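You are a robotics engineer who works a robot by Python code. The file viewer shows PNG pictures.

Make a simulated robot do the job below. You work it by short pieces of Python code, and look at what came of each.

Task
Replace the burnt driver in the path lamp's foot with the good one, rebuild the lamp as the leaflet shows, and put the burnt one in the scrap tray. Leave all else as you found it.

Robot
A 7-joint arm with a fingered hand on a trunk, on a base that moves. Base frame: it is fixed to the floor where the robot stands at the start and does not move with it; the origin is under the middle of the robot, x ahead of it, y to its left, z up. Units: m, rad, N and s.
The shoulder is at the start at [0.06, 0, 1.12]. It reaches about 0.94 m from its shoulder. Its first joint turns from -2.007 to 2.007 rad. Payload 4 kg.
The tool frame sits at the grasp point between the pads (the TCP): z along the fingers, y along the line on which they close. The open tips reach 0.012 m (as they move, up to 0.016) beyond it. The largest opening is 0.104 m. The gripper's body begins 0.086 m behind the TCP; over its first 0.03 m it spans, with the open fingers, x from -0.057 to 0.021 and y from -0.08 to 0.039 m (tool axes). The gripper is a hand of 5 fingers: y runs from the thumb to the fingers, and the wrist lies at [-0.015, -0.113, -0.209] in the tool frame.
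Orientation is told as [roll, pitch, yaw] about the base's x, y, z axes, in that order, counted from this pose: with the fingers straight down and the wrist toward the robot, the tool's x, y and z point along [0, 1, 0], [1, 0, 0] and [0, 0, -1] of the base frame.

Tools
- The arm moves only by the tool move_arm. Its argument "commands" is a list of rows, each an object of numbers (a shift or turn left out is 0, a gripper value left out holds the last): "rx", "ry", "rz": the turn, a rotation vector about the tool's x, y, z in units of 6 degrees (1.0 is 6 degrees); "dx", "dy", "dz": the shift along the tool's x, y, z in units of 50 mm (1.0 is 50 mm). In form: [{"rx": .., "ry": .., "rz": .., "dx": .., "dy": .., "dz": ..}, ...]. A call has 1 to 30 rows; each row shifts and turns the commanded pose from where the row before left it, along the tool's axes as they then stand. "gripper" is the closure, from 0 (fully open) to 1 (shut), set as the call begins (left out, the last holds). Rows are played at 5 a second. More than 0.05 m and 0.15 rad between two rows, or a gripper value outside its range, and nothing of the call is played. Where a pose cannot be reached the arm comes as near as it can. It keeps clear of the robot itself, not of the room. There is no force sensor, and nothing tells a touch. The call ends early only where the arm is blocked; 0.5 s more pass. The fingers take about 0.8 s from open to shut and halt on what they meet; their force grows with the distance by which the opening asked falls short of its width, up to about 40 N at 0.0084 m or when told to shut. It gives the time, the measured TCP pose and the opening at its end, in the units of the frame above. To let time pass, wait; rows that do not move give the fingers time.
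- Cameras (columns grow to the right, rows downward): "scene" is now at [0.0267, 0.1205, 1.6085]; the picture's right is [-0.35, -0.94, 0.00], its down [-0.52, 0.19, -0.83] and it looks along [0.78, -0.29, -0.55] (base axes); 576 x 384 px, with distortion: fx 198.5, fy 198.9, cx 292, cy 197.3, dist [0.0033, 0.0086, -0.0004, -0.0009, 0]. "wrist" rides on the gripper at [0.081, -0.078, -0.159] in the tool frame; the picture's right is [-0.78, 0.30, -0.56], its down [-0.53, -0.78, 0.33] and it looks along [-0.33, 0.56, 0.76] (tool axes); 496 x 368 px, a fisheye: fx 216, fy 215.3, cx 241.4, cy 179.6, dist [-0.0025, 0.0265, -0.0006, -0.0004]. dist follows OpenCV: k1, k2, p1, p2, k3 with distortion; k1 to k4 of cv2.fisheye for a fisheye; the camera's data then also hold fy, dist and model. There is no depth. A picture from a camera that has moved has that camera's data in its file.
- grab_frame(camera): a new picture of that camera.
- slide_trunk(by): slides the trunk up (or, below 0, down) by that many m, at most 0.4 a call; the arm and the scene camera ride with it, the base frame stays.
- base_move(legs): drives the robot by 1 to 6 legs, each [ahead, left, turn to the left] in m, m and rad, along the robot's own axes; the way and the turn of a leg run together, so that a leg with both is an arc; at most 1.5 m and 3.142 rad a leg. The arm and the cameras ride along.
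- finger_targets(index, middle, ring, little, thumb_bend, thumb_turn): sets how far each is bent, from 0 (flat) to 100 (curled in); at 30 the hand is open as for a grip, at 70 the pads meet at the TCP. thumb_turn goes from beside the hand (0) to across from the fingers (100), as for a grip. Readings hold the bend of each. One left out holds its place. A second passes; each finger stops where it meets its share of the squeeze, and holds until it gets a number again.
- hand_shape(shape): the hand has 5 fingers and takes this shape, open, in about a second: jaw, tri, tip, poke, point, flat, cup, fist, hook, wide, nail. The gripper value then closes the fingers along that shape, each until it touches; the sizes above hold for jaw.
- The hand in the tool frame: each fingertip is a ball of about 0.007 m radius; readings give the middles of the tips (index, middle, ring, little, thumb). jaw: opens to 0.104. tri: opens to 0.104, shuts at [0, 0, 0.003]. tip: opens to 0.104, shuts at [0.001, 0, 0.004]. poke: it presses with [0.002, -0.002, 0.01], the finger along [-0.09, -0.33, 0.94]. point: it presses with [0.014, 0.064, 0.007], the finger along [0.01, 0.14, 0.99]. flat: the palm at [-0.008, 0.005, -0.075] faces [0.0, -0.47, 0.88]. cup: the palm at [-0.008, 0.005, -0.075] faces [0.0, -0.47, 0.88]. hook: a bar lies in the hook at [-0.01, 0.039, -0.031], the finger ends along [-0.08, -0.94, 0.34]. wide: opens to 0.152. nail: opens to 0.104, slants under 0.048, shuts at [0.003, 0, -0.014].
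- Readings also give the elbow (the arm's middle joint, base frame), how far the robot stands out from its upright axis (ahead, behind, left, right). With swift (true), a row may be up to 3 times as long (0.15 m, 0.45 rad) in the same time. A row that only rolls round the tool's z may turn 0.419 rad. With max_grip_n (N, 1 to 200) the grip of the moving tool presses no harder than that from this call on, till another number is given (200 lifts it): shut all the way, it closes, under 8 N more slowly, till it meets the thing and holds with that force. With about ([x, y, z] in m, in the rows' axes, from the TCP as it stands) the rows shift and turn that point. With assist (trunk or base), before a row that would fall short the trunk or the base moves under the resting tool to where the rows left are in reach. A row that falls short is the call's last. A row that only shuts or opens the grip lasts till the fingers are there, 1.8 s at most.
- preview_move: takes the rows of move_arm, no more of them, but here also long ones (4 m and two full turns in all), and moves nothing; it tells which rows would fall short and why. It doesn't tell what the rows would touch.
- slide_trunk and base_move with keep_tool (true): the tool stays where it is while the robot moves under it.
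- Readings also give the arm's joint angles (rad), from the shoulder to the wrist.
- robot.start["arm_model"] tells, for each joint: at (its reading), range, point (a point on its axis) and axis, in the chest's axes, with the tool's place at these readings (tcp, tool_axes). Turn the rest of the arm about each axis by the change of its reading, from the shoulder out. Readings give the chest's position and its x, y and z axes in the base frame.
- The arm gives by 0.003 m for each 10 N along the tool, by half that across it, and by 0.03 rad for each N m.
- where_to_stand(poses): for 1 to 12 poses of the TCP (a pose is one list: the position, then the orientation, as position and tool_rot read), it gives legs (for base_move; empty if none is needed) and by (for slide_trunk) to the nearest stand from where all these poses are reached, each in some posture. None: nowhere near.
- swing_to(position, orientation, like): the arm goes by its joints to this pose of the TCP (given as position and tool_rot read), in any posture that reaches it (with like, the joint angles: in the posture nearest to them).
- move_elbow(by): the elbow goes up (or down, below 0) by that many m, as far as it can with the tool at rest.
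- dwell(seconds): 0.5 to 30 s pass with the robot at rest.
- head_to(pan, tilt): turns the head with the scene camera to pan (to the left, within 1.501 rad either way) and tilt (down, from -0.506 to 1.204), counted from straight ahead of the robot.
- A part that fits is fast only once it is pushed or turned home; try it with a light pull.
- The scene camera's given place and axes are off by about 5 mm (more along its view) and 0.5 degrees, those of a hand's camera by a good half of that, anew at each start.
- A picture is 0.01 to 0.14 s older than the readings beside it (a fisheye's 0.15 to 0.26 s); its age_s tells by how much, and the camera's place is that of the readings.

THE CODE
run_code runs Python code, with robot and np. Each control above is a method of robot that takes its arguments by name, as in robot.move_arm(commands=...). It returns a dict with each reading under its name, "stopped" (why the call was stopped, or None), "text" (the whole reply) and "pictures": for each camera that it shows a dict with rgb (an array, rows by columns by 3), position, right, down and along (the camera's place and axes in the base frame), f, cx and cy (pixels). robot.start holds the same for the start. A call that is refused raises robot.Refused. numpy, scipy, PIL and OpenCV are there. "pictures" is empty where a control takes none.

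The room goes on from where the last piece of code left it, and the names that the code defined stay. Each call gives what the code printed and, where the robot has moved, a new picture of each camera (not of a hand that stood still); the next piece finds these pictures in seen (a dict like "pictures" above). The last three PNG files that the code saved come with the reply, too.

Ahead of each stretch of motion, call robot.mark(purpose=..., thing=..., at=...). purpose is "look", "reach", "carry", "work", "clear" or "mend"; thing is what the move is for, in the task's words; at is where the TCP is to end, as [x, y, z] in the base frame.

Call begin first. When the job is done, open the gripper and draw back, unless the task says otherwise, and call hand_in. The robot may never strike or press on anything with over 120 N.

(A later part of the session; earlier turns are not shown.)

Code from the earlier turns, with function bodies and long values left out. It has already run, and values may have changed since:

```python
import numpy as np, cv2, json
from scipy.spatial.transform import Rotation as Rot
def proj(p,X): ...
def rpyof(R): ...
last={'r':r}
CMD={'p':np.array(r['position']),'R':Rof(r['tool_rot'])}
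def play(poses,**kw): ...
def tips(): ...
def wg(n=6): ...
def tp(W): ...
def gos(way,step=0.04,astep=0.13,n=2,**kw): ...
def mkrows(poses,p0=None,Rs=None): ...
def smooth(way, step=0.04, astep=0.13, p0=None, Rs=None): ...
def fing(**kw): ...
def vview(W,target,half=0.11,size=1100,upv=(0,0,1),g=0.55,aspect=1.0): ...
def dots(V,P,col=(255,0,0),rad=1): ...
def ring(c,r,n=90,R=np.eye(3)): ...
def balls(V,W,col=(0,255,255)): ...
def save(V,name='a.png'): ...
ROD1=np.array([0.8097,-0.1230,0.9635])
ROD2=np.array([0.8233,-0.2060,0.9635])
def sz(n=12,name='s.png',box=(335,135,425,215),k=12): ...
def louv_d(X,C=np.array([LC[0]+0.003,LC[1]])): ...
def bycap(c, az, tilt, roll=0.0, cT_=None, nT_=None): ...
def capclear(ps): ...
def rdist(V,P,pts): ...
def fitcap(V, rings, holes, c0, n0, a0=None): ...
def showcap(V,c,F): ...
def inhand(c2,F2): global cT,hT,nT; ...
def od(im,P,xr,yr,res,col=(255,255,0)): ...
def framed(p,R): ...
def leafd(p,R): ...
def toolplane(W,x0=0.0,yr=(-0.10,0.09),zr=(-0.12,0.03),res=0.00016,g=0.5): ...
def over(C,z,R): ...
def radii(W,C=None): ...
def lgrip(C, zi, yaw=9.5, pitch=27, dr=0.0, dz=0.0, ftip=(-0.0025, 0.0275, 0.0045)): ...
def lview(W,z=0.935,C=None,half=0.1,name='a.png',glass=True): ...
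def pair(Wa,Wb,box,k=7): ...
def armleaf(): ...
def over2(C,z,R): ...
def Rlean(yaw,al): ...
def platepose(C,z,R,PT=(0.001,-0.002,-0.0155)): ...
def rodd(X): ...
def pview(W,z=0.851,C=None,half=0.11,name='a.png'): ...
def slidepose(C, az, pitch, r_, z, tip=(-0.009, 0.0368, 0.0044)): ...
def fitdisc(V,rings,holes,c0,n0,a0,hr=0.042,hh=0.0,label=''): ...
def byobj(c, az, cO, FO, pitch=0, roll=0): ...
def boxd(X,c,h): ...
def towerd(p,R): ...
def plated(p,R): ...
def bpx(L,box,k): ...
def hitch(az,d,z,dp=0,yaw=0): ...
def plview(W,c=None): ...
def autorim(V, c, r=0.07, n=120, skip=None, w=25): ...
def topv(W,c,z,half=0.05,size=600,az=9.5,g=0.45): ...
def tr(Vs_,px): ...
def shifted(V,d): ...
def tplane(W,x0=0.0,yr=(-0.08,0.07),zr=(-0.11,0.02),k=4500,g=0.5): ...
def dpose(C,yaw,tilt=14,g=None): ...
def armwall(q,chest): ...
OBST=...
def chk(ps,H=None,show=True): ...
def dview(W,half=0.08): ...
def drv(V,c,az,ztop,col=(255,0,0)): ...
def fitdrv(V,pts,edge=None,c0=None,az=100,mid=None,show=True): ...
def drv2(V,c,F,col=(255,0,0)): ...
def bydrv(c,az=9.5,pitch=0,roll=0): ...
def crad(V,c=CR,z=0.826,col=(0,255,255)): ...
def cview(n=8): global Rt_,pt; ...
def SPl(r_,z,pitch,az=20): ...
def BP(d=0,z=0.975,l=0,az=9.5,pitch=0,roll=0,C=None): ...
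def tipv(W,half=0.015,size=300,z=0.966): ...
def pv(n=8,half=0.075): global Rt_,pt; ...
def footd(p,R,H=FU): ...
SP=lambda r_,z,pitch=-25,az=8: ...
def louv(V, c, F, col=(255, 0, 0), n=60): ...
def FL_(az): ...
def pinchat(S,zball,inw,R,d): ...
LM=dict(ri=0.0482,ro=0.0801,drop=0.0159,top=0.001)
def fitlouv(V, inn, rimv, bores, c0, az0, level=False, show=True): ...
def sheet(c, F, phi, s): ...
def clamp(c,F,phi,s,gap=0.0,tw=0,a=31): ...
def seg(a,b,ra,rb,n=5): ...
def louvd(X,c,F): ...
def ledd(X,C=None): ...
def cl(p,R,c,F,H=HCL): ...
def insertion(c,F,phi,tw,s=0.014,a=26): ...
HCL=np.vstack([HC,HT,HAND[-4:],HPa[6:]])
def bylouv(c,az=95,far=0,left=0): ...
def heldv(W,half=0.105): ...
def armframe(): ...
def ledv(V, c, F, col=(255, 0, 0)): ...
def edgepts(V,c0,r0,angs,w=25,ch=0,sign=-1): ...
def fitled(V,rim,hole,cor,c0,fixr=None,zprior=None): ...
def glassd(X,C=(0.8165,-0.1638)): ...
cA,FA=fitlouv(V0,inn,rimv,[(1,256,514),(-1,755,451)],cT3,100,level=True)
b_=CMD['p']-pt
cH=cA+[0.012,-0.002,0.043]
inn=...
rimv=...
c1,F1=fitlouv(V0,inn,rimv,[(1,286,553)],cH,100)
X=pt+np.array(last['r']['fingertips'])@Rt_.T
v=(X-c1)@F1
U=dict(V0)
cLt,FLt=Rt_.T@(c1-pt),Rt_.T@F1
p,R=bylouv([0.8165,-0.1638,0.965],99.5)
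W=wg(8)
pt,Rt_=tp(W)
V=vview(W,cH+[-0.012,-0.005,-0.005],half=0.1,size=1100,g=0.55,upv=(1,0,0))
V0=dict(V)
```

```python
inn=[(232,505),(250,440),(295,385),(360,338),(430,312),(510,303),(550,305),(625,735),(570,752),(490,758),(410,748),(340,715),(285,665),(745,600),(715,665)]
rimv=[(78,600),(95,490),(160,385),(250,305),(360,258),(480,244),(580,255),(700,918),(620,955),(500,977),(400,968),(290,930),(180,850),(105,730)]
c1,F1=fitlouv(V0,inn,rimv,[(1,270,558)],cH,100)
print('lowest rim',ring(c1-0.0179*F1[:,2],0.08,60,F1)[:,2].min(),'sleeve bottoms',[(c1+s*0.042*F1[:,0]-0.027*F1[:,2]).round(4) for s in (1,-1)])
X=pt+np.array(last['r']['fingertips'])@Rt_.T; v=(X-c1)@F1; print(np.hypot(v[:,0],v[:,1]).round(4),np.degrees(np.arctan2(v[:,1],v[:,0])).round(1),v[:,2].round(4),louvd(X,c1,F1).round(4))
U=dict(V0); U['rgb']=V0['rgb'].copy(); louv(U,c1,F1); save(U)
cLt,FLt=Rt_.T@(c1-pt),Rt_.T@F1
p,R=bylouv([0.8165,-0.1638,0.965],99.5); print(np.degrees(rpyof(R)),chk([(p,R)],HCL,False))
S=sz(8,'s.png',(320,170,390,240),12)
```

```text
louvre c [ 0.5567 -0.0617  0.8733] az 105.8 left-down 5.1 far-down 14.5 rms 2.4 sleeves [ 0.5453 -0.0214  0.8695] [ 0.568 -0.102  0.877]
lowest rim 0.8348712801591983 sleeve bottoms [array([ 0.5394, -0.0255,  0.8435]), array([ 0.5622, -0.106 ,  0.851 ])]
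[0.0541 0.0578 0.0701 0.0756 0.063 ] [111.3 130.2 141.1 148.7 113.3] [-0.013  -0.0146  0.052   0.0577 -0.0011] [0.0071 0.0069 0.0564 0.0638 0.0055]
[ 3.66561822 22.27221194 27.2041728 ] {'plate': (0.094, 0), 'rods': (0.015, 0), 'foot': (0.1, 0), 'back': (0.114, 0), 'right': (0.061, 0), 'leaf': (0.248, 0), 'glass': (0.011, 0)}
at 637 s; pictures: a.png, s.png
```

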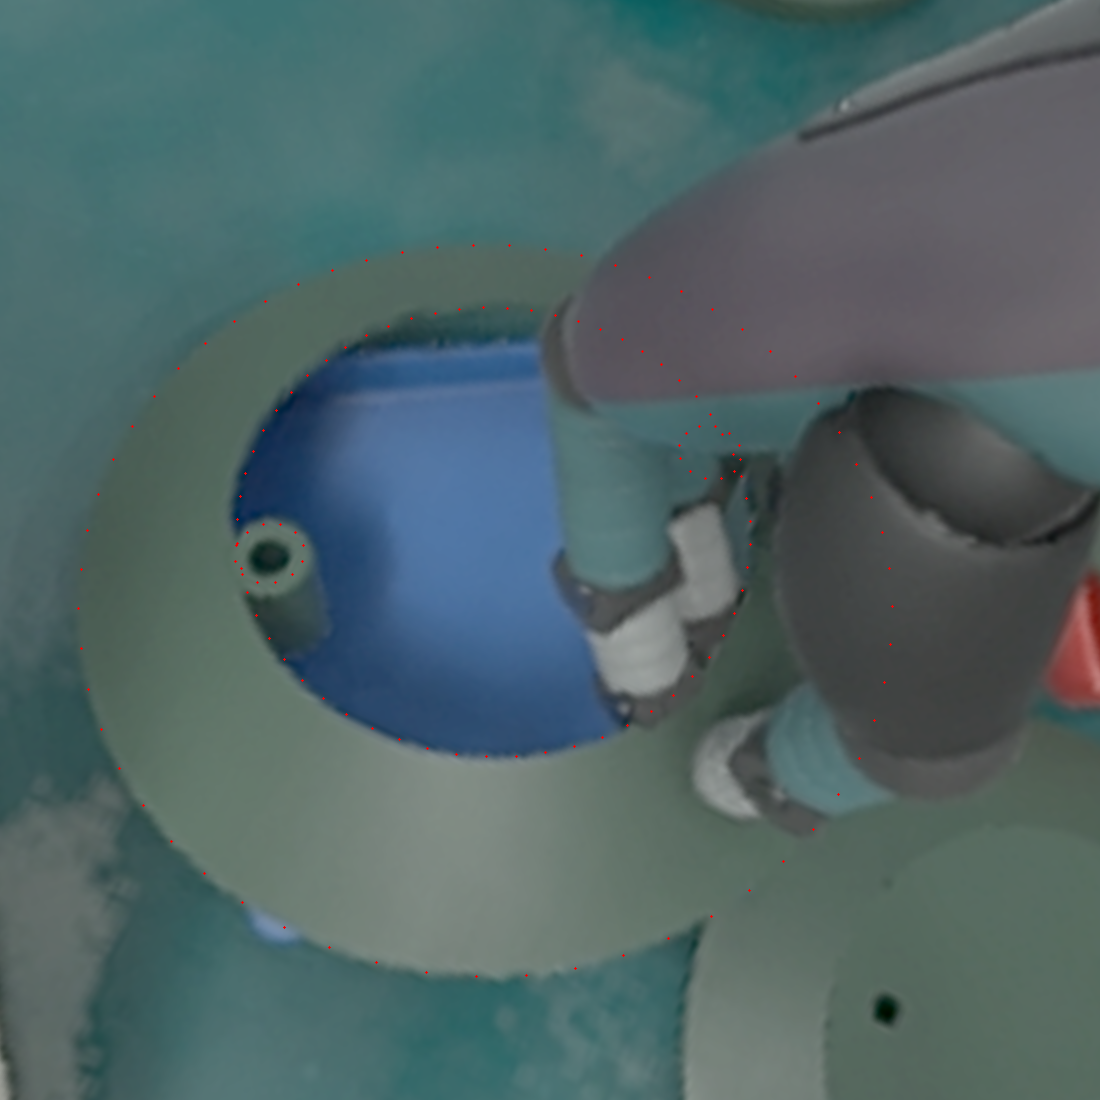

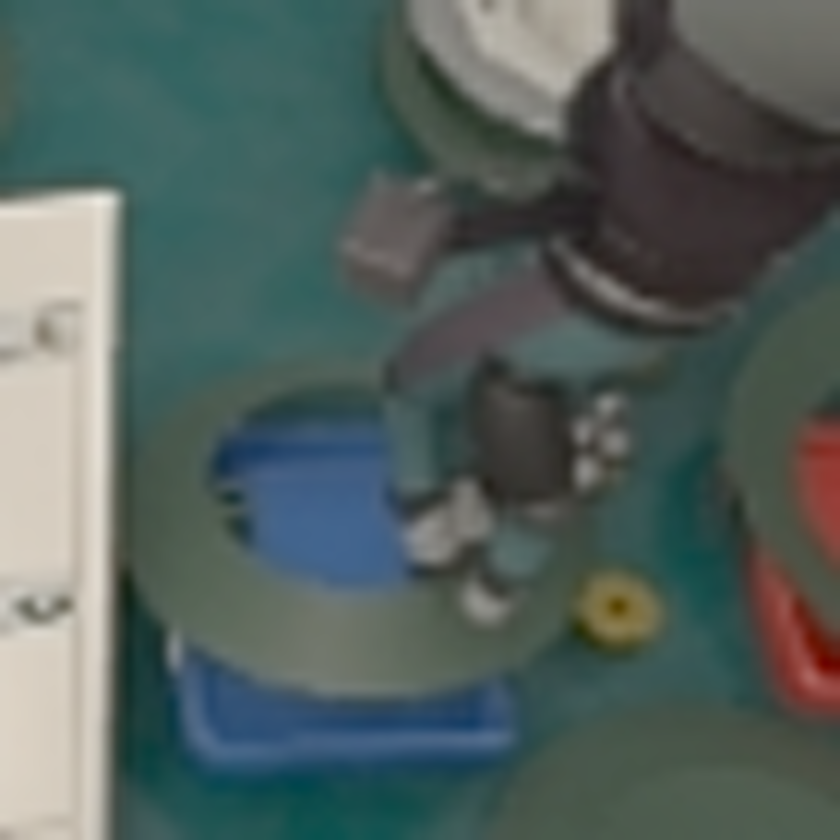

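```python
LCv=np.array([0.8168,-0.1635])
way=[bylouv([0.563,-0.065,0.895],105,11,4)+(0.012,),bylouv([0.61,-0.085,0.955],102,3,1)+(0.026,),bylouv([0.70,-0.122,1.015],99.5)+(0.032,),bylouv([0.78,-0.153,1.018],99.5)+(0.028,),bylouv([LCv[0],LCv[1],1.008],99.5)+(0.014,)]
ps=smooth(way,astep=0.07); chk(ps,HCL); print(min(leafd(p,R) for p,R in ps),robot.preview_move(commands=mkrows(ps))['text'][:60])
robot.mark(purpose='carry',thing='louvre',at=list(bylouv([LCv[0],LCv[1],0.963],99.5)[0]))
play(ps+[ps[-1]]); tips()
wg(2); W=wg(8); pt,Rt_=tp(W)
def heldv2(W,half=0.1):
    global V0
    c=pt+Rt_@cLt; F=Rt_@FLt; V=vview(W,c+[-0.008,0,-0.008],half=half,size=1100,g=0.55,upv=(1,0,0)); V0=dict(V); V0['rgb']=V['rgb'].copy(); louv(V,c,F)
    for Rr in (ROD1,ROD2): dots(V,np.array([[Rr[0],Rr[1],z] for z in np.arange(0.965,0.85,-0.01)]),(255,255,0))
    save(V); print('held',c.round(4)); return c,F
cH,FH=heldv2(W)
```

```text
14 {'plate': (0.137, 13), 'rods': (0.041, 13), 'foot': (0.143, 13), 'back': (0.114, 13), 'right': (0.061, 13), 'leaf': (0.042, 0), 'glass': (0.046, 13)}
0.042 every row is in reach
fingertips at the last pose, as now be
t 640.2 pos [0.7589, -0.2066, 1.0084] rpy [ 3.7 22.5 27.3] open 0.001 stopped None
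   q [0.494, 0.991, 0.483, 0.84, -0.206, 1.206, -0.632] elbow [0.4037, -0.1974, 1.3095] bend [57.0, 58.0, 95.0, 96.0, 77.0, 100.0]
   err mm [ 1.6 -1.5  0.9] deg [-0.08  0.17  0.13]
tips [[0.0056, 0.0216, 0.0057], [-0.0123, 0.0206, 0.005], [-0.0253, -0.0075, -0.0554], [-0.0359, -0.0083, -0.0619], [0.0038, 0.0088, -0.0027]] open 0.001
true [ 0.7567 -0.2069  1.0083] [ 3.71 22.44 27.29] minus cmd [-0.6 -1.8  0.8]
held [ 0.8161 -0.1652  1.0086]
at 640 s; pictures: scene, wrist, a.png
```

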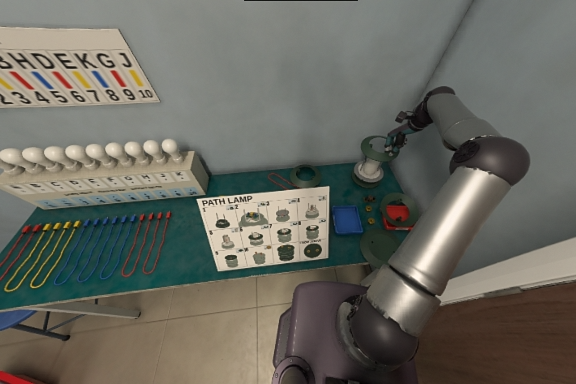

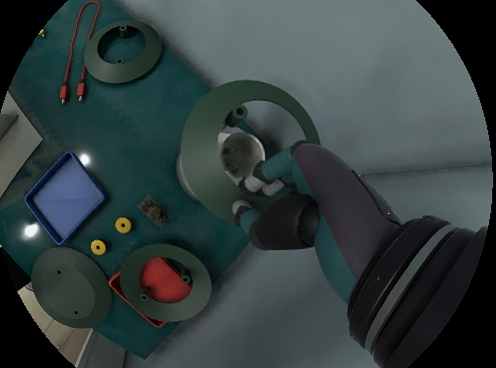

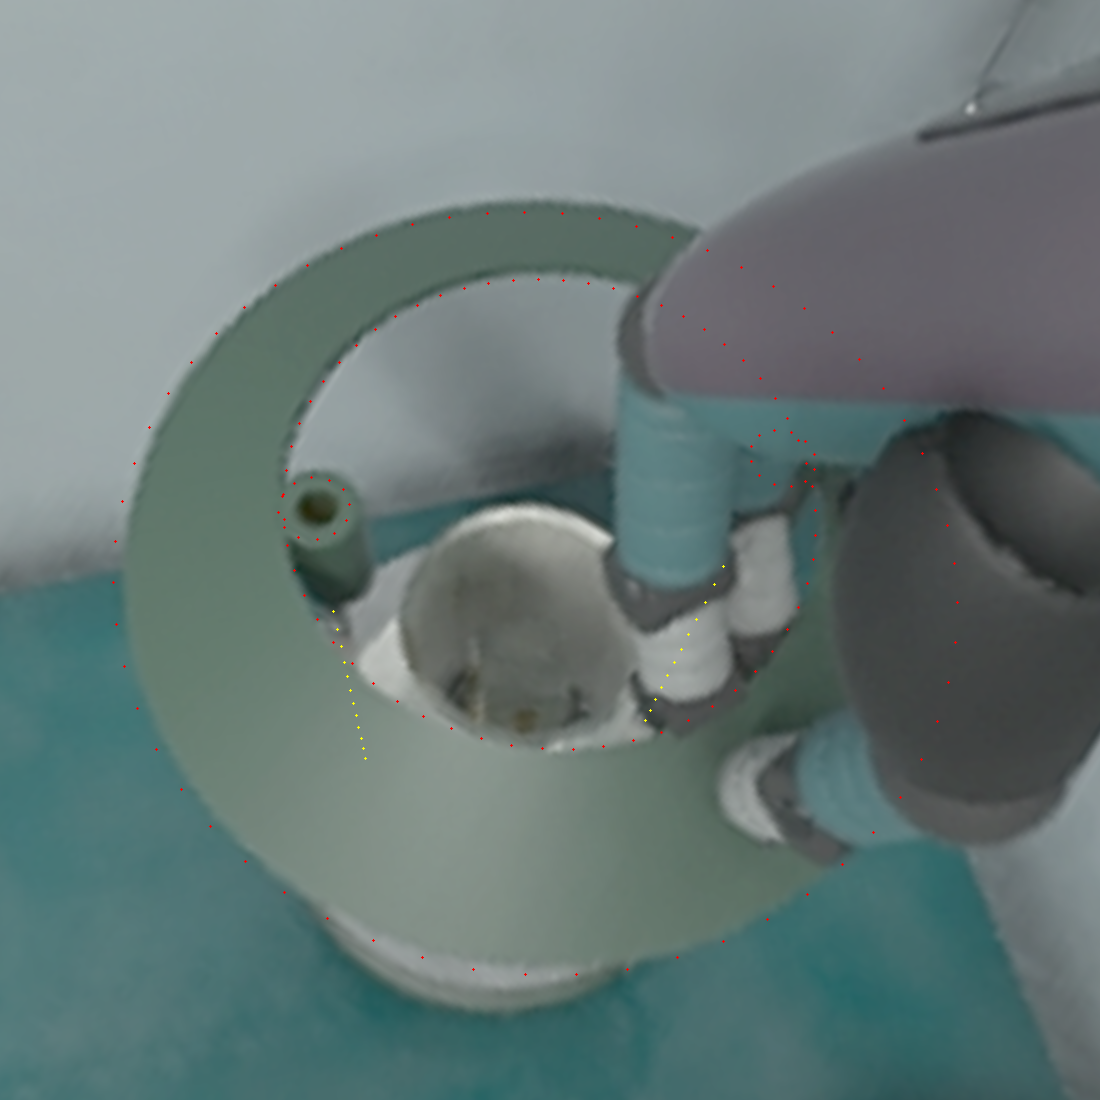

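```python
from scipy.ndimage import gaussian_filter, map_coordinates
def snap(V,P,w=14,sig=2.5,minq=1.0):
    uv=proj(V,P); t=np.roll(uv,-1,0)-np.roll(uv,1,0); t/=np.linalg.norm(t,axis=1)[:,None]; n=np.c_[t[:,1],-t[:,0]]
    G=[gaussian_filter((V['rgb'][:,:,k]/255.)**(1/0.55)*255,sig) for k in range(3)]; s=np.arange(-w,w+.01,0.5); out=[]; q=[]
    for a,b in zip(uv,n):
        Q=a+s[:,None]*b; g=np.array([np.gradient(map_coordinates(x,[Q[:,1],Q[:,0]],order=1,mode='nearest')) for x in G]); m=np.linalg.norm(g,axis=0); i=np.argmax(m)
        out.append(Q[i]); q.append(m[i]*2*(0<i<len(s)-1))
    return np.array(out),np.array(q)
def darkc(V,uv,r=26):
    g=gaussian_filter(V['rgb'][:,:,1].astype(float),1.5); u,v=np.round(uv).astype(int); sub=g[v-r:v+r+1,u-r:u+r+1]; yy,xx=np.mgrid[-r:r+1,-r:r+1]
    ref=np.median(sub[(np.hypot(xx,yy)>r-4)&(np.hypot(xx,yy)<=r)]); wgt=np.clip((ref-sub)/(ref-sub.min())-0.25,0,0.45)*(np.hypot(xx,yy)<r)
    return np.array([u+(wgt*xx).sum()/wgt.sum(),v+(wgt*yy).sum()/wgt.sum()])
def autolouv(V,c,F,bore,ai=(-105,100),ao=(-105,112),show=True,skip=()):
    az=np.degrees(np.arctan2(F[1,0],F[0,0])); th=np.linspace(0,360,72,endpoint=False); th=(th+180)%360-180
    b=darkc(V,bore)
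    for w in (18,9):
        pi,qi=snap(V,ring(c,LM['ri'],72,F),w); po,qo=snap(V,ring(c-LM['drop']*F[:,2],LM['ro'],72,F),w)
        mi=(th>ai[0])&(th<ai[1])&((th<-14)|(th>32))&(qi>0.8); mo=(th>ao[0])&(th<ao[1])&(qo>0.5)
        for a0,a1 in skip: mo&=~((th>a0)&(th<a1))
        c,F=fitlouv(V,pi[mi],po[mo],[(1,*b)],c,az,show=show and w==9)
    U=dict(V); U['rgb']=V['rgb'].copy(); louv(U,c,F)
    for u,v in np.vstack([pi[mi],po[mo],[b]]): cv2.circle(U['rgb'],(int(round(u)),int(round(v))),2,(0,0,255),-1)
    for s in (1,-1): dots(U,ring(c+s*0.042*F[:,0]-0.0265*F[:,2],0.007,16,F),(255,0,255))
    for Rr in (ROD1,ROD2): dots(U,np.array([[Rr[0],Rr[1],z] for z in np.arange(0.965,0.85,-0.01)]),(255,255,0))
    dots(U,ring([0.8165,-0.1638,0.946],0.029,40),(0,255,255))
    save(U); 
    if show: print('  bottoms',[(c+s*0.042*F[:,0]-0.0265*F[:,2]).round(4) for s in (1,-1)])
    return c,F
c1,F1=autolouv(V0,cH,FH,(318,508),skip=[(60,100)])
Vz=vview(W,[ROD1[0],ROD1[1],0.975],half=0.03,size=800,upv=(1,0,0),g=0.45); dots(Vz,np.array([[ROD1[0],ROD1[1],z] for z in np.arange(0.965,0.90,-0.01)]),(255,255,0)); dots(Vz,ring(c1+0.042*F1[:,0]-0.0265*F1[:,2],0.007,16,F1),(255,0,255)); save(Vz,'b.png')
```

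```text
louvre c [ 0.8174 -0.1656  1.0073] az 98.3 left-down 1.9 far-down -0.9 rms 2.2 sleeves [ 0.8113 -0.1241  1.006 ] [ 0.8234 -0.2072  1.0087]
  bottoms [array([ 0.8119, -0.1249,  0.9795]), array([ 0.8239, -0.208 ,  0.9822])]
at 640 s; pictures: a.png, b.png
```

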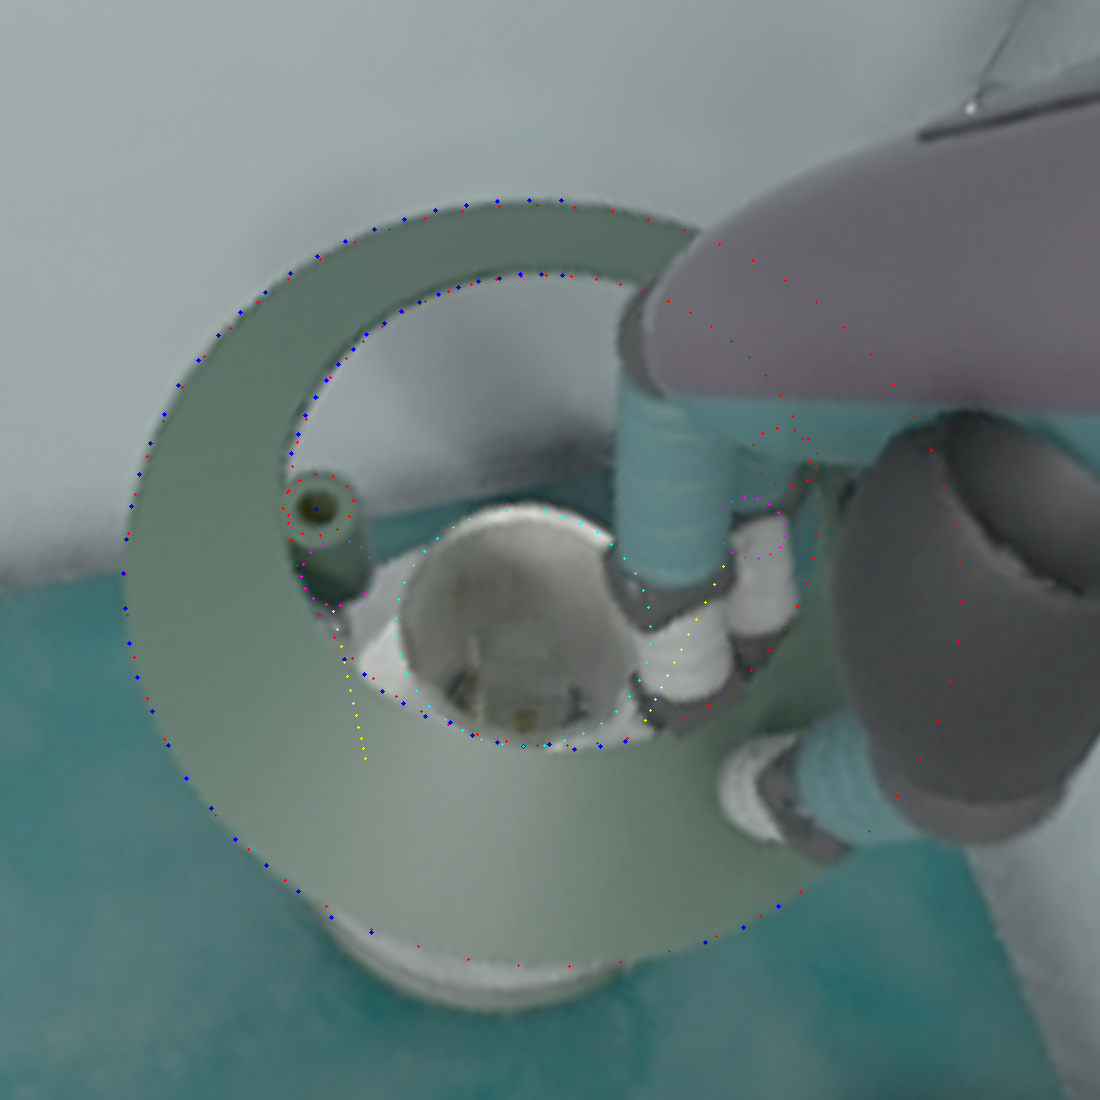

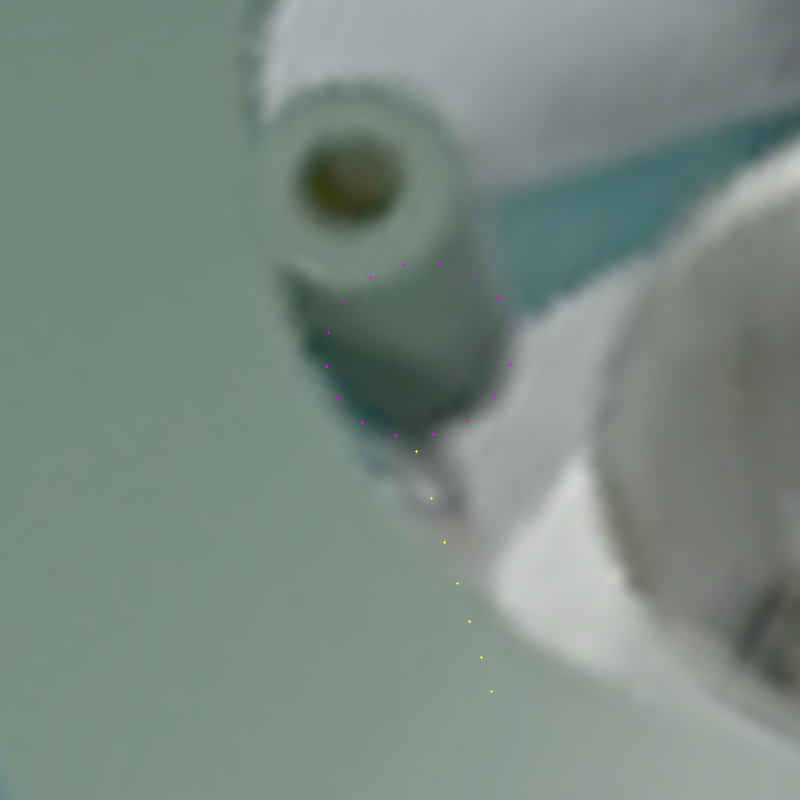

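```python
def setheld(c,F):
    global cLt,FLt,b_,Rb_
    cLt,FLt=Rt_.T@(c-pt),Rt_.T@F; b_=CMD['p']-pt; Rb_=CMD['R']@Rt_.T
def bybot(z,az=99.4,left=1.5,far=0,d=(0,0)):
    # left sleeve's lower end over the left rod at height z
    F=Rot.from_euler('ZYX',[az,left,far],degrees=True).as_matrix(); c=np.array([0.8096+d[0],-0.1228+d[1],z])-0.042*F[:,0]+0.0265*F[:,2]
    R=F@FLt.T; return c-R@cLt+b_,Rb_@R
setheld(c1,F1)
gos([bybot(0.968)],step=0.006,n=1)
wg(2); W=wg(8); pt,Rt_=tp(W); cH,FH=heldv2(W)
c1,F1=autolouv(V0,cH,FH,proj(V0,cH+0.042*FH[:,0]+0.001*FH[:,2])[0],skip=[(60,100)])
def rodv(W,c1,F1):
    Vz=vview(W,[ROD1[0],ROD1[1],0.97],half=0.03,size=800,upv=(1,0,0),g=0.45); dots(Vz,np.array([[ROD1[0],ROD1[1],z] for z in np.arange(0.965,0.90,-0.01)]),(255,255,0)); dots(Vz,ring(c1+0.042*F1[:,0]-0.0265*F1[:,2],0.007,16,F1),(255,0,255)); save(Vz,'b.png')
rodv(W,c1,F1)
```

```text
t 641.4 pos [0.7591, -0.2046, 0.9974] rpy [ 4.5 22.9 28.6] open 0.001 stopped None
   q [0.489, 1.014, 0.485, 0.831, -0.206, 1.21, -0.648] elbow [0.4062, -0.1985, 1.3026] bend [57.0, 58.0, 95.0, 96.0, 77.0, 100.0]
   err mm [ 2.  -0.4  0.9] deg [ 0.13 -0.04 -0.04]
true [ 0.7577 -0.2047  0.9974] [ 4.48 22.73 28.55] minus cmd [ 0.6 -0.5  0.9]
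held [ 0.8177 -0.1624  0.9962]
louvre c [ 0.8178 -0.1624  0.9961] az 98.7 left-down 1.5 far-down -1.3 rms 2.0 sleeves [ 0.8115 -0.1209  0.995 ] [ 0.8242 -0.2039  0.9971]
  bottoms [array([ 0.8122, -0.1215,  0.9685]), array([ 0.8248, -0.2045,  0.9706])]
at 641 s; pictures: scene, wrist, a.png, b.png
```

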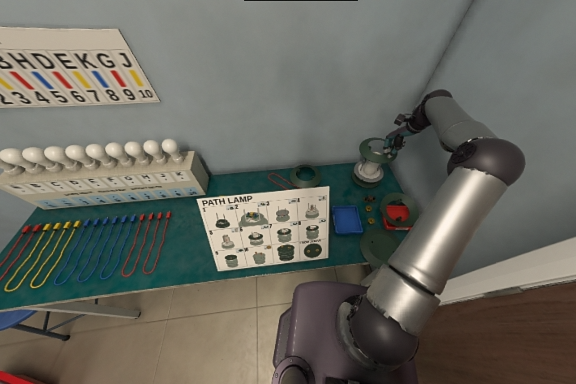

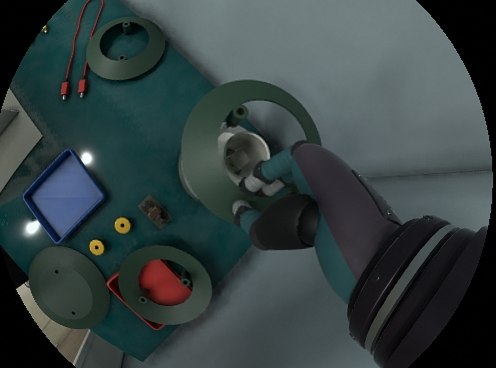

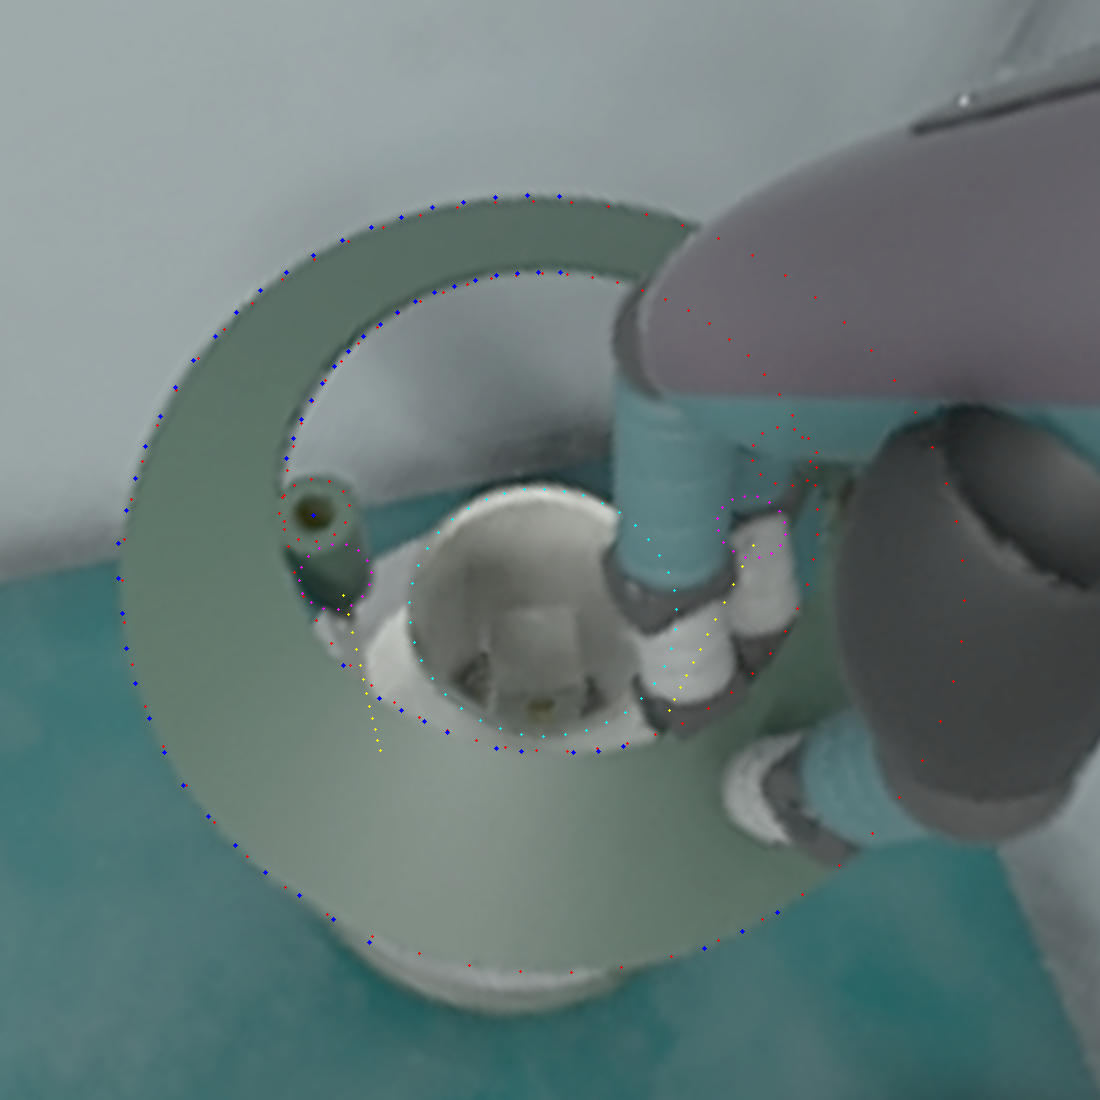

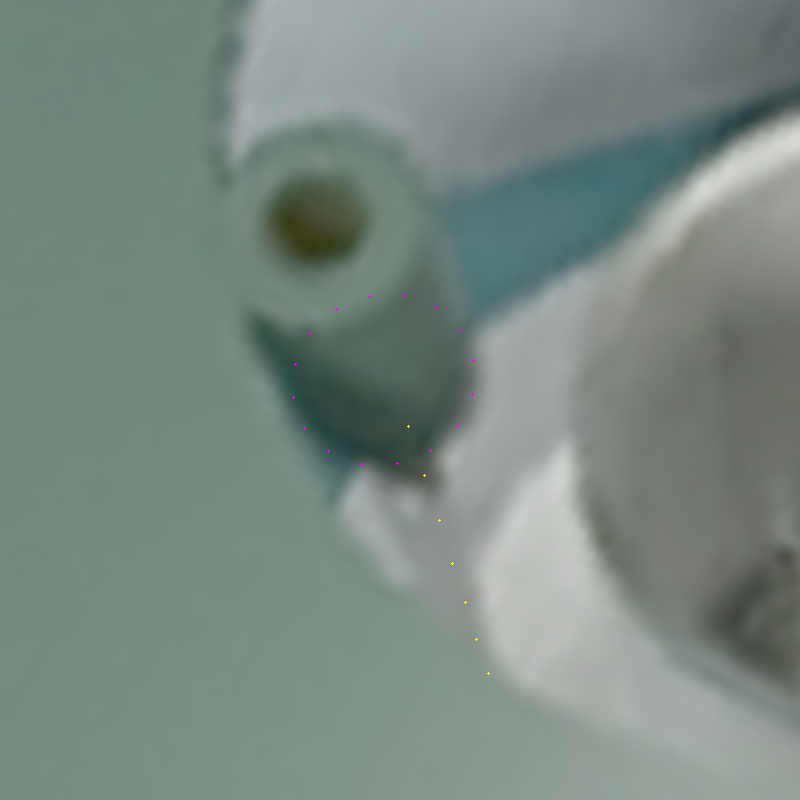

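```python
setheld(c1,F1); dd=(0.0006,0.0009)
ps=[bybot(0.9675,d=dd),bybot(0.9665,d=dd),bybot(0.965,d=dd),bybot(0.963,d=dd),bybot(0.961,d=dd),bybot(0.959,d=dd)]
play(ps+[ps[-1]]); tips()
wg(2); W=wg(8); pt,Rt_=tp(W); cH,FH=heldv2(W)
c1,F1=autolouv(V0,cH,FH,proj(V0,cH+0.042*FH[:,0]+0.001*FH[:,2])[0],skip=[(60,100)]); rodv(W,c1,F1)
```

```text
t 642.9 pos [0.7585, -0.2067, 0.9895] rpy [ 4.8 24.  29.7] open 0.0009 stopped None
   q [0.478, 1.04, 0.478, 0.803, -0.215, 1.232, -0.66] elbow [0.4142, -0.1977, 1.2965] bend [57.0, 58.0, 95.0, 96.0, 77.0, 100.0]
   err mm [ 1.7 -1.6  0.9] deg [ 0.06 -0.18  0.23]
tips [[0.0056, 0.0216, 0.0057], [-0.0123, 0.0206, 0.005], [-0.0253, -0.0075, -0.0554], [-0.0359, -0.0083, -0.0619], [0.0038, 0.0088, -0.0027]] open 0.0009
true [ 0.7583 -0.207   0.9886] [ 4.88 23.93 29.57] minus cmd [ 1.5 -1.9  0. ]
held [ 0.8178 -0.1639  0.9858]
louvre c [ 0.818  -0.1643  0.9862] az 99.3 left-down 1.4 far-down -0.2 rms 1.7 sleeves [ 0.8112 -0.1228  0.9851] [ 0.8248 -0.2057  0.9872]
  bottoms [array([ 0.8114, -0.1235,  0.9586]), array([ 0.825 , -0.2064,  0.9607])]
at 643 s; pictures: scene, wrist, a.png, b.png
```

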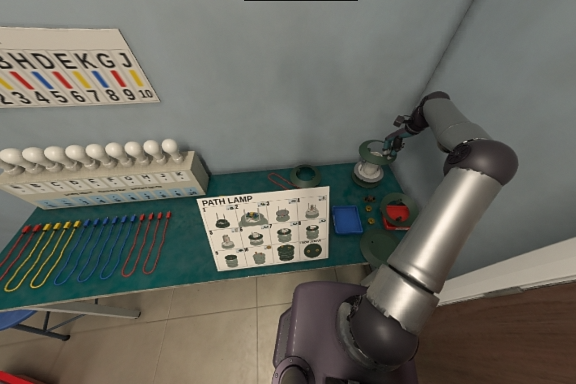

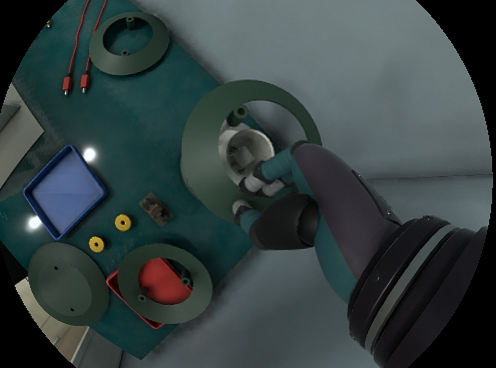

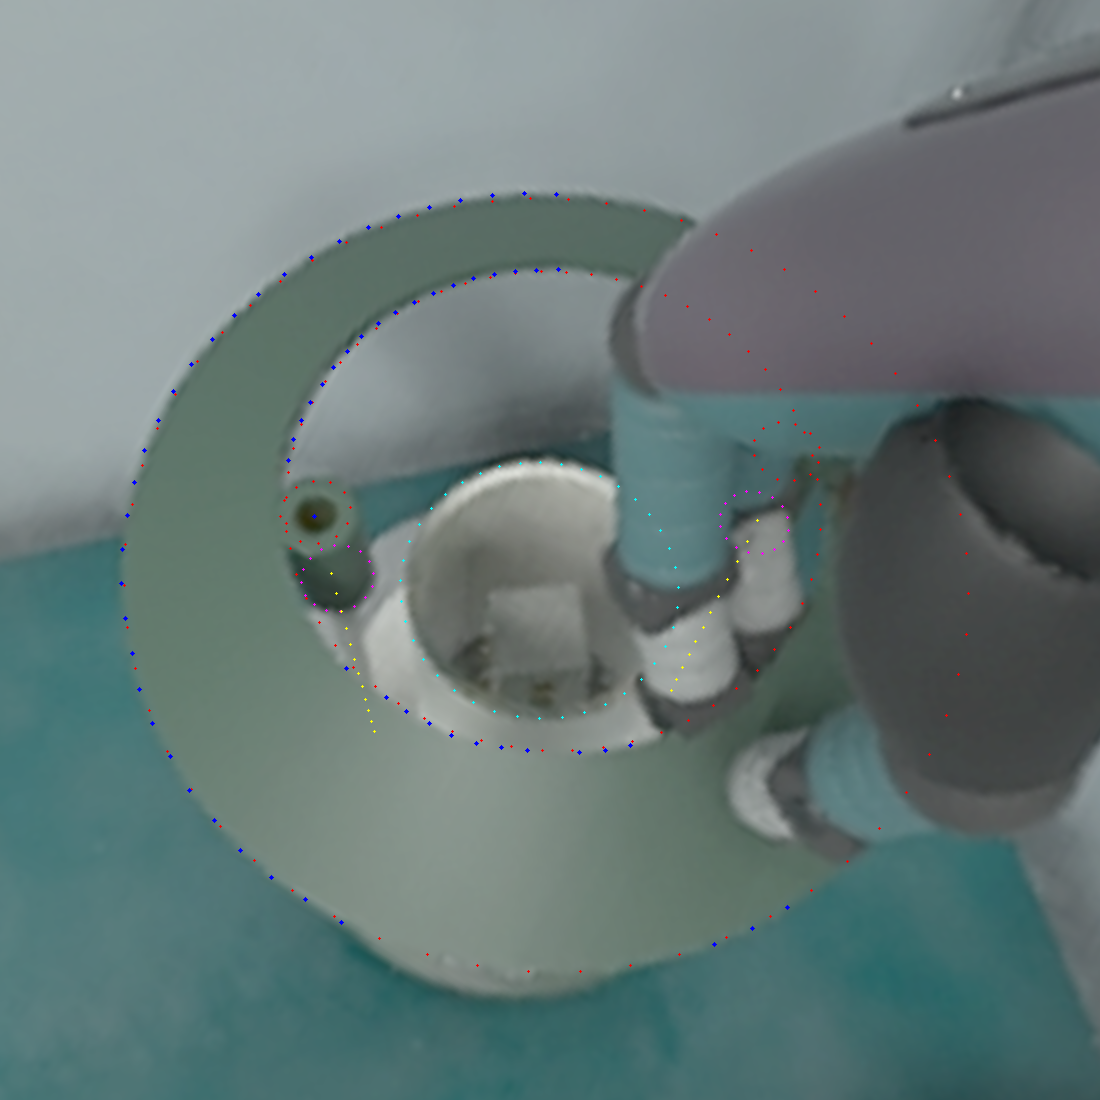

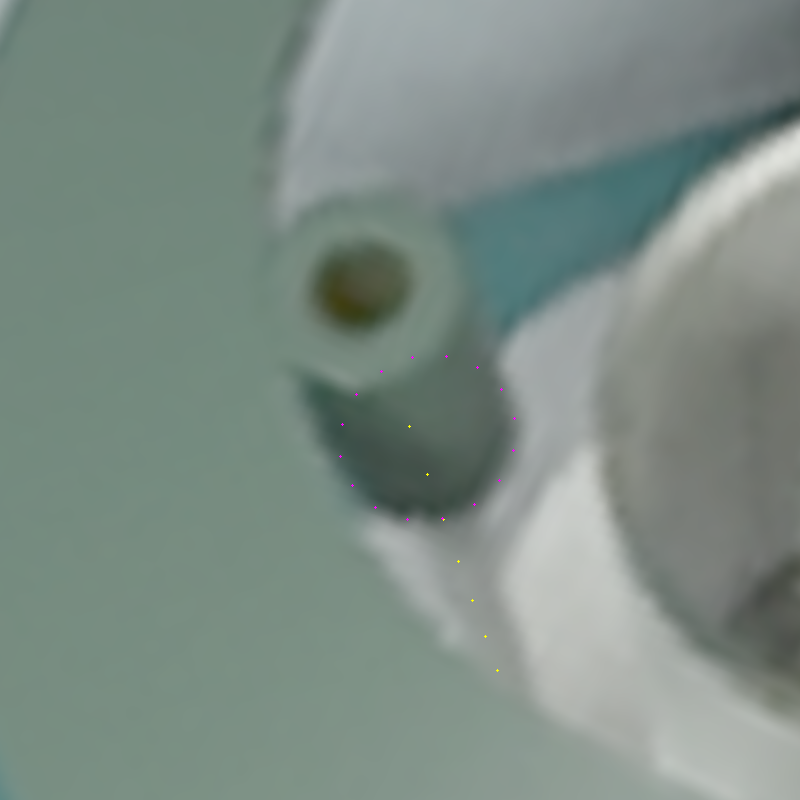

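```python
d2=(0.0003,0.0009)
ps=[bybot(z,left=l,d=d2) for z,l in ((0.955,1.2),(0.950,0.8),(0.945,0.5),(0.940,0.3),(0.936,0.2),(0.933,0.2))]
p,R=ps[-1]; X=p-b_+HCL[:,:3]@R.T; print((glassd(X)-HCL[:,3]).min())
play(ps+[ps[-1]]); tips()
wg(2); W=wg(8); pt,Rt_=tp(W); cH,FH=heldv2(W)
c1,F1=autolouv(V0,cH,FH,proj(V0,cH+0.042*FH[:,0]+0.001*FH[:,2])[0],skip=[(50,110)]); rodv(W,c1,F1)
HO=HCL.copy(); HO[:30,1]+=0.0027*np.clip((HO[:30,2]+0.076)/0.08,0,1); HO[50:60,1]-=0.010
for ang in (20,27):
  h=np.array([np.cos(np.radians(ang)),np.sin(np.radians(ang)),0])
  for a,z in ((0,0),(0.006,0.002),(0.012,0.004),(0.017,0.007),(0.02,0.012),(0.022,0.025)):
    X=pt+a*h+[0,0,z]+HO[:,:3]@Rt_.T; print(ang,a,z,(glassd(X)-HO[:,3]).min().round(4),(louvd(X[:30],c1,F1)-HO[:30,3]).min().round(4),(OBST['rods'](X)-HO[:,3]).min().round(4),np.linalg.norm(X[[0,15],:2]-c1[:2],axis=1).round(4))
```

```text
0.008566149764271176
t 645.2 pos [0.7581, -0.2061, 0.9627] rpy [ 5.9 23.5 30.1] open 0.0009 stopped None
   q [0.49, 1.073, 0.48, 0.826, -0.206, 1.187, -0.674] elbow [0.4175, -0.2025, 1.2842] bend [57.0, 58.0, 95.0, 96.0, 77.0, 100.0]
   err mm [ 1.5 -0.3  1.8] deg [-0.08 -0.27  0.17]
tips [[0.0056, 0.0216, 0.0057], [-0.0123, 0.0206, 0.005], [-0.0253, -0.0075, -0.0554], [-0.0359, -0.0083, -0.0619], [0.0038, 0.0088, -0.0027]] open 0.0009
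true [ 0.7569 -0.2072  0.9617] [ 5.9  23.5  29.93] minus cmd [ 0.3 -1.4  0.8]
held [ 0.8163 -0.1641  0.9595]
louvre c [ 0.8168 -0.1648  0.9599] az 99.1 left-down -0.2 far-down -0.6 rms 2.0 sleeves [ 0.8101 -0.1233  0.96  ] [ 0.8234 -0.2063  0.9598]
  bottoms [array([ 0.8104, -0.1232,  0.9335]), array([ 0.8237, -0.2062,  0.9333])]
20 0 0 0.0071 -0.0026 0.0118 [0.0492 0.0518]
20 0.006 0.002 0.005 0.0 0.0106 [0.0432 0.0465]
20 0.012 0.004 0.003 0.0025 0.0095 [0.0373 0.0414]
20 0.017 0.007 0.0027 0.004 0.0091 [0.0324 0.0373]
20 0.02 0.012 0.0069 0.0052 0.0097 [0.0294 0.035 ]
20 0.022 0.025 0.0189 0.0115 0.0143 [0.0275 0.0335]
27 0 0 0.0071 -0.0026 0.0118 [0.0492 0.0518]
27 0.006 0.002 0.005 0.0003 0.0112 [0.0432 0.0462]
27 0.012 0.004 0.0029 0.003 0.0109 [0.0372 0.0407]
27 0.017 0.007 0.0026 0.005 0.0111 [0.0322 0.0362]
27 0.02 0.012 0.0064 0.0066 0.0121 [0.0292 0.0336]
27 0.022 0.025 0.0186 0.0128 0.0164 [0.0272 0.0319]
at 645 s; pictures: scene, wrist, a.png, b.png
```

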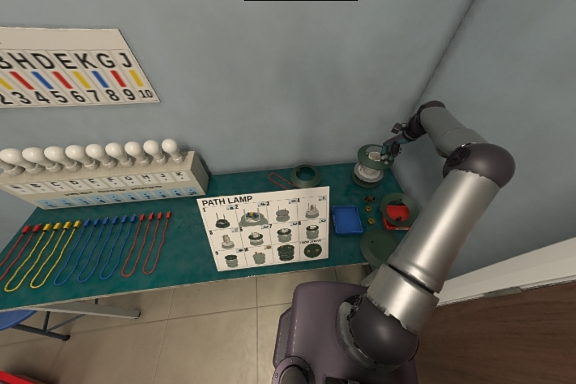

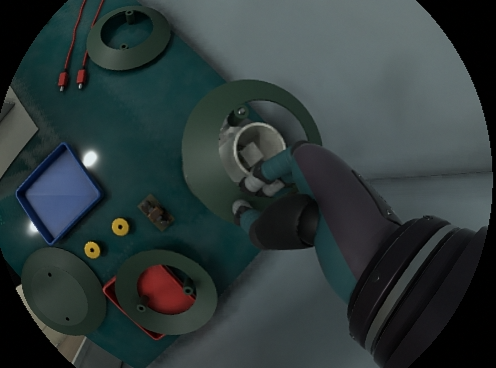

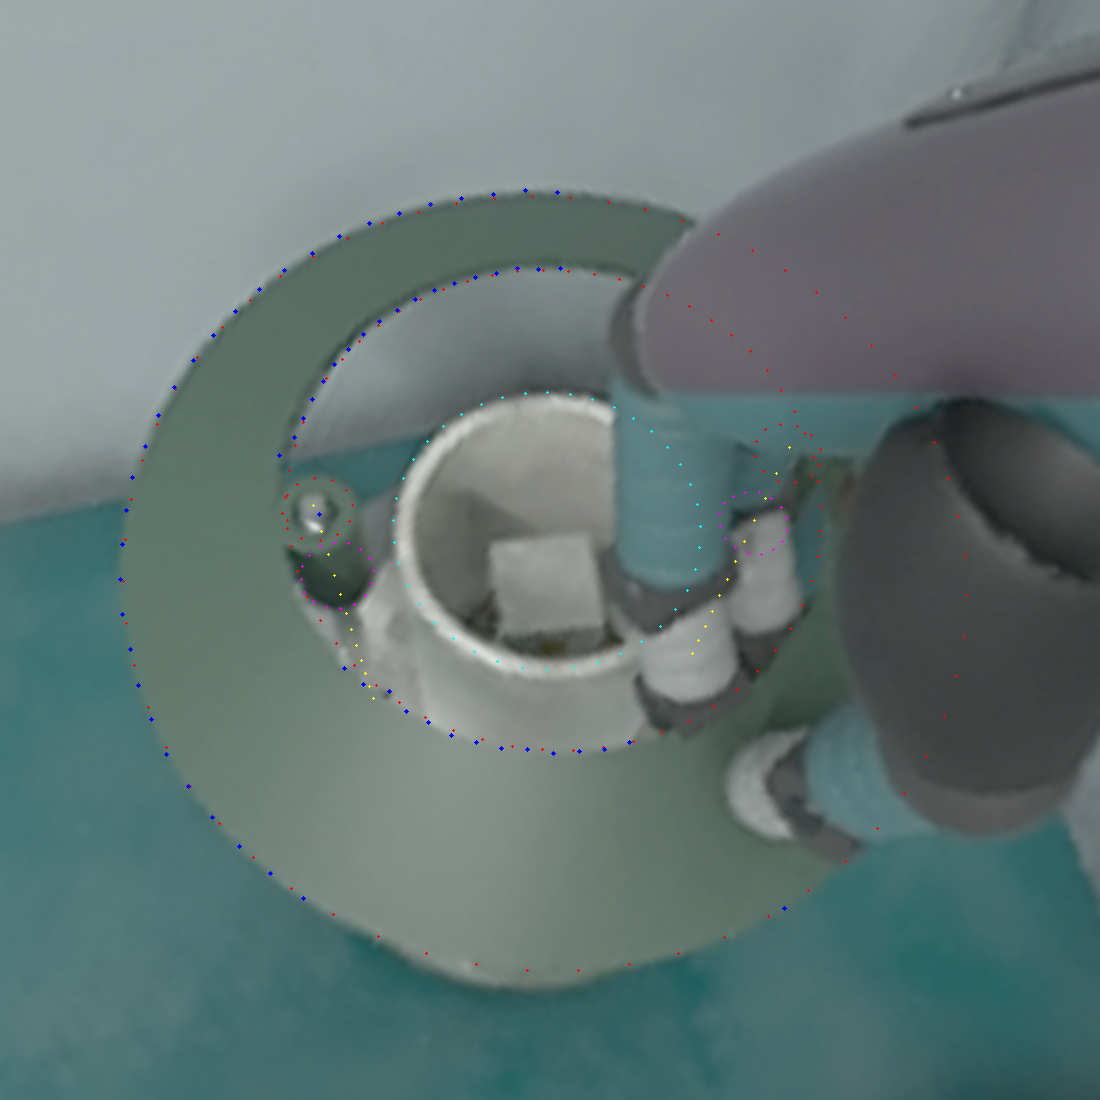

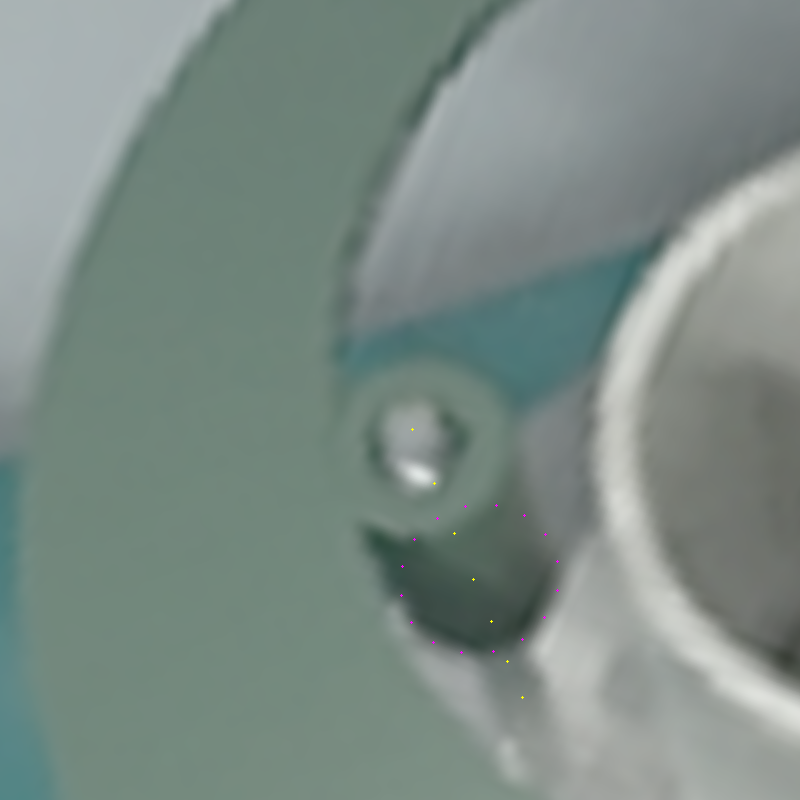

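```python
robot.mark(purpose='clear',thing='louvre',at=list(CMD['p']+[0.018,0.009,0.045]))
fing(index=55,middle=55,thumb_bend=60)
h=np.array([np.cos(np.radians(27)),np.sin(np.radians(27)),0]); p0=CMD['p'].copy(); R_=CMD['R']
ps=[(p0+a*h+[0,0,z],R_) for a,z in ((0.004,0.0015),(0.008,0.003),(0.012,0.005),(0.016,0.008),(0.019,0.014),(0.021,0.026),(0.021,0.042))]
play(ps); tips()
wg(2); W=wg(8); pt,Rt_=tp(W)
V=vview(W,[0.8165,-0.164,0.90],half=0.11,size=1100,g=0.55,upv=(1,0,0)); V0=dict(V); V0['rgb']=V['rgb'].copy(); louv(V,np.array([0.8165,-0.1642,0.881]),FL_(99.4)); save(V)
S=sz(8,'s.png',(335,130,405,200),12)
```

```text
bend [57.0, 55.0, 95.0, 96.0, 63.0, 100.0] open 0.0236 
  tips [[0.0049, 0.0213, 0.0062], [-0.0118, 0.0262, 0.0058], [-0.0253, -0.0075, -0.0554], [-0.0359, -0.0083, -0.0619], [0.0016, -0.0169, 0.0038]] 
  span [0.0384 0.0452 0.0657 0.0761]
t 648.6 pos [0.7771, -0.1955, 1.0032] rpy [ 6.  23.4 30. ] open 0.0354 stopped None
   q [0.429, 1.091, 0.475, 0.658, -0.201, 1.321, -0.654] elbow [0.4287, -0.1875, 1.2814] bend [52.0, 55.0, 95.0, 96.0, 61.0, 100.0]
   err mm [1.8 0.7 0.3] deg [ 0.06 -0.32  0.07]
tips [[0.0061, 0.0288, 0.005], [-0.0116, 0.0266, 0.0038], [-0.0253, -0.0075, -0.0554], [-0.0359, -0.0083, -0.0619], [-0.0002, -0.0207, 0.0031]] open 0.0354
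true [ 0.7755 -0.1952  1.0033] [ 6.04 23.54 30.  ] minus cmd [0.2 1.1 0.4]
at 649 s; pictures: scene, wrist, a.png, s.png
```

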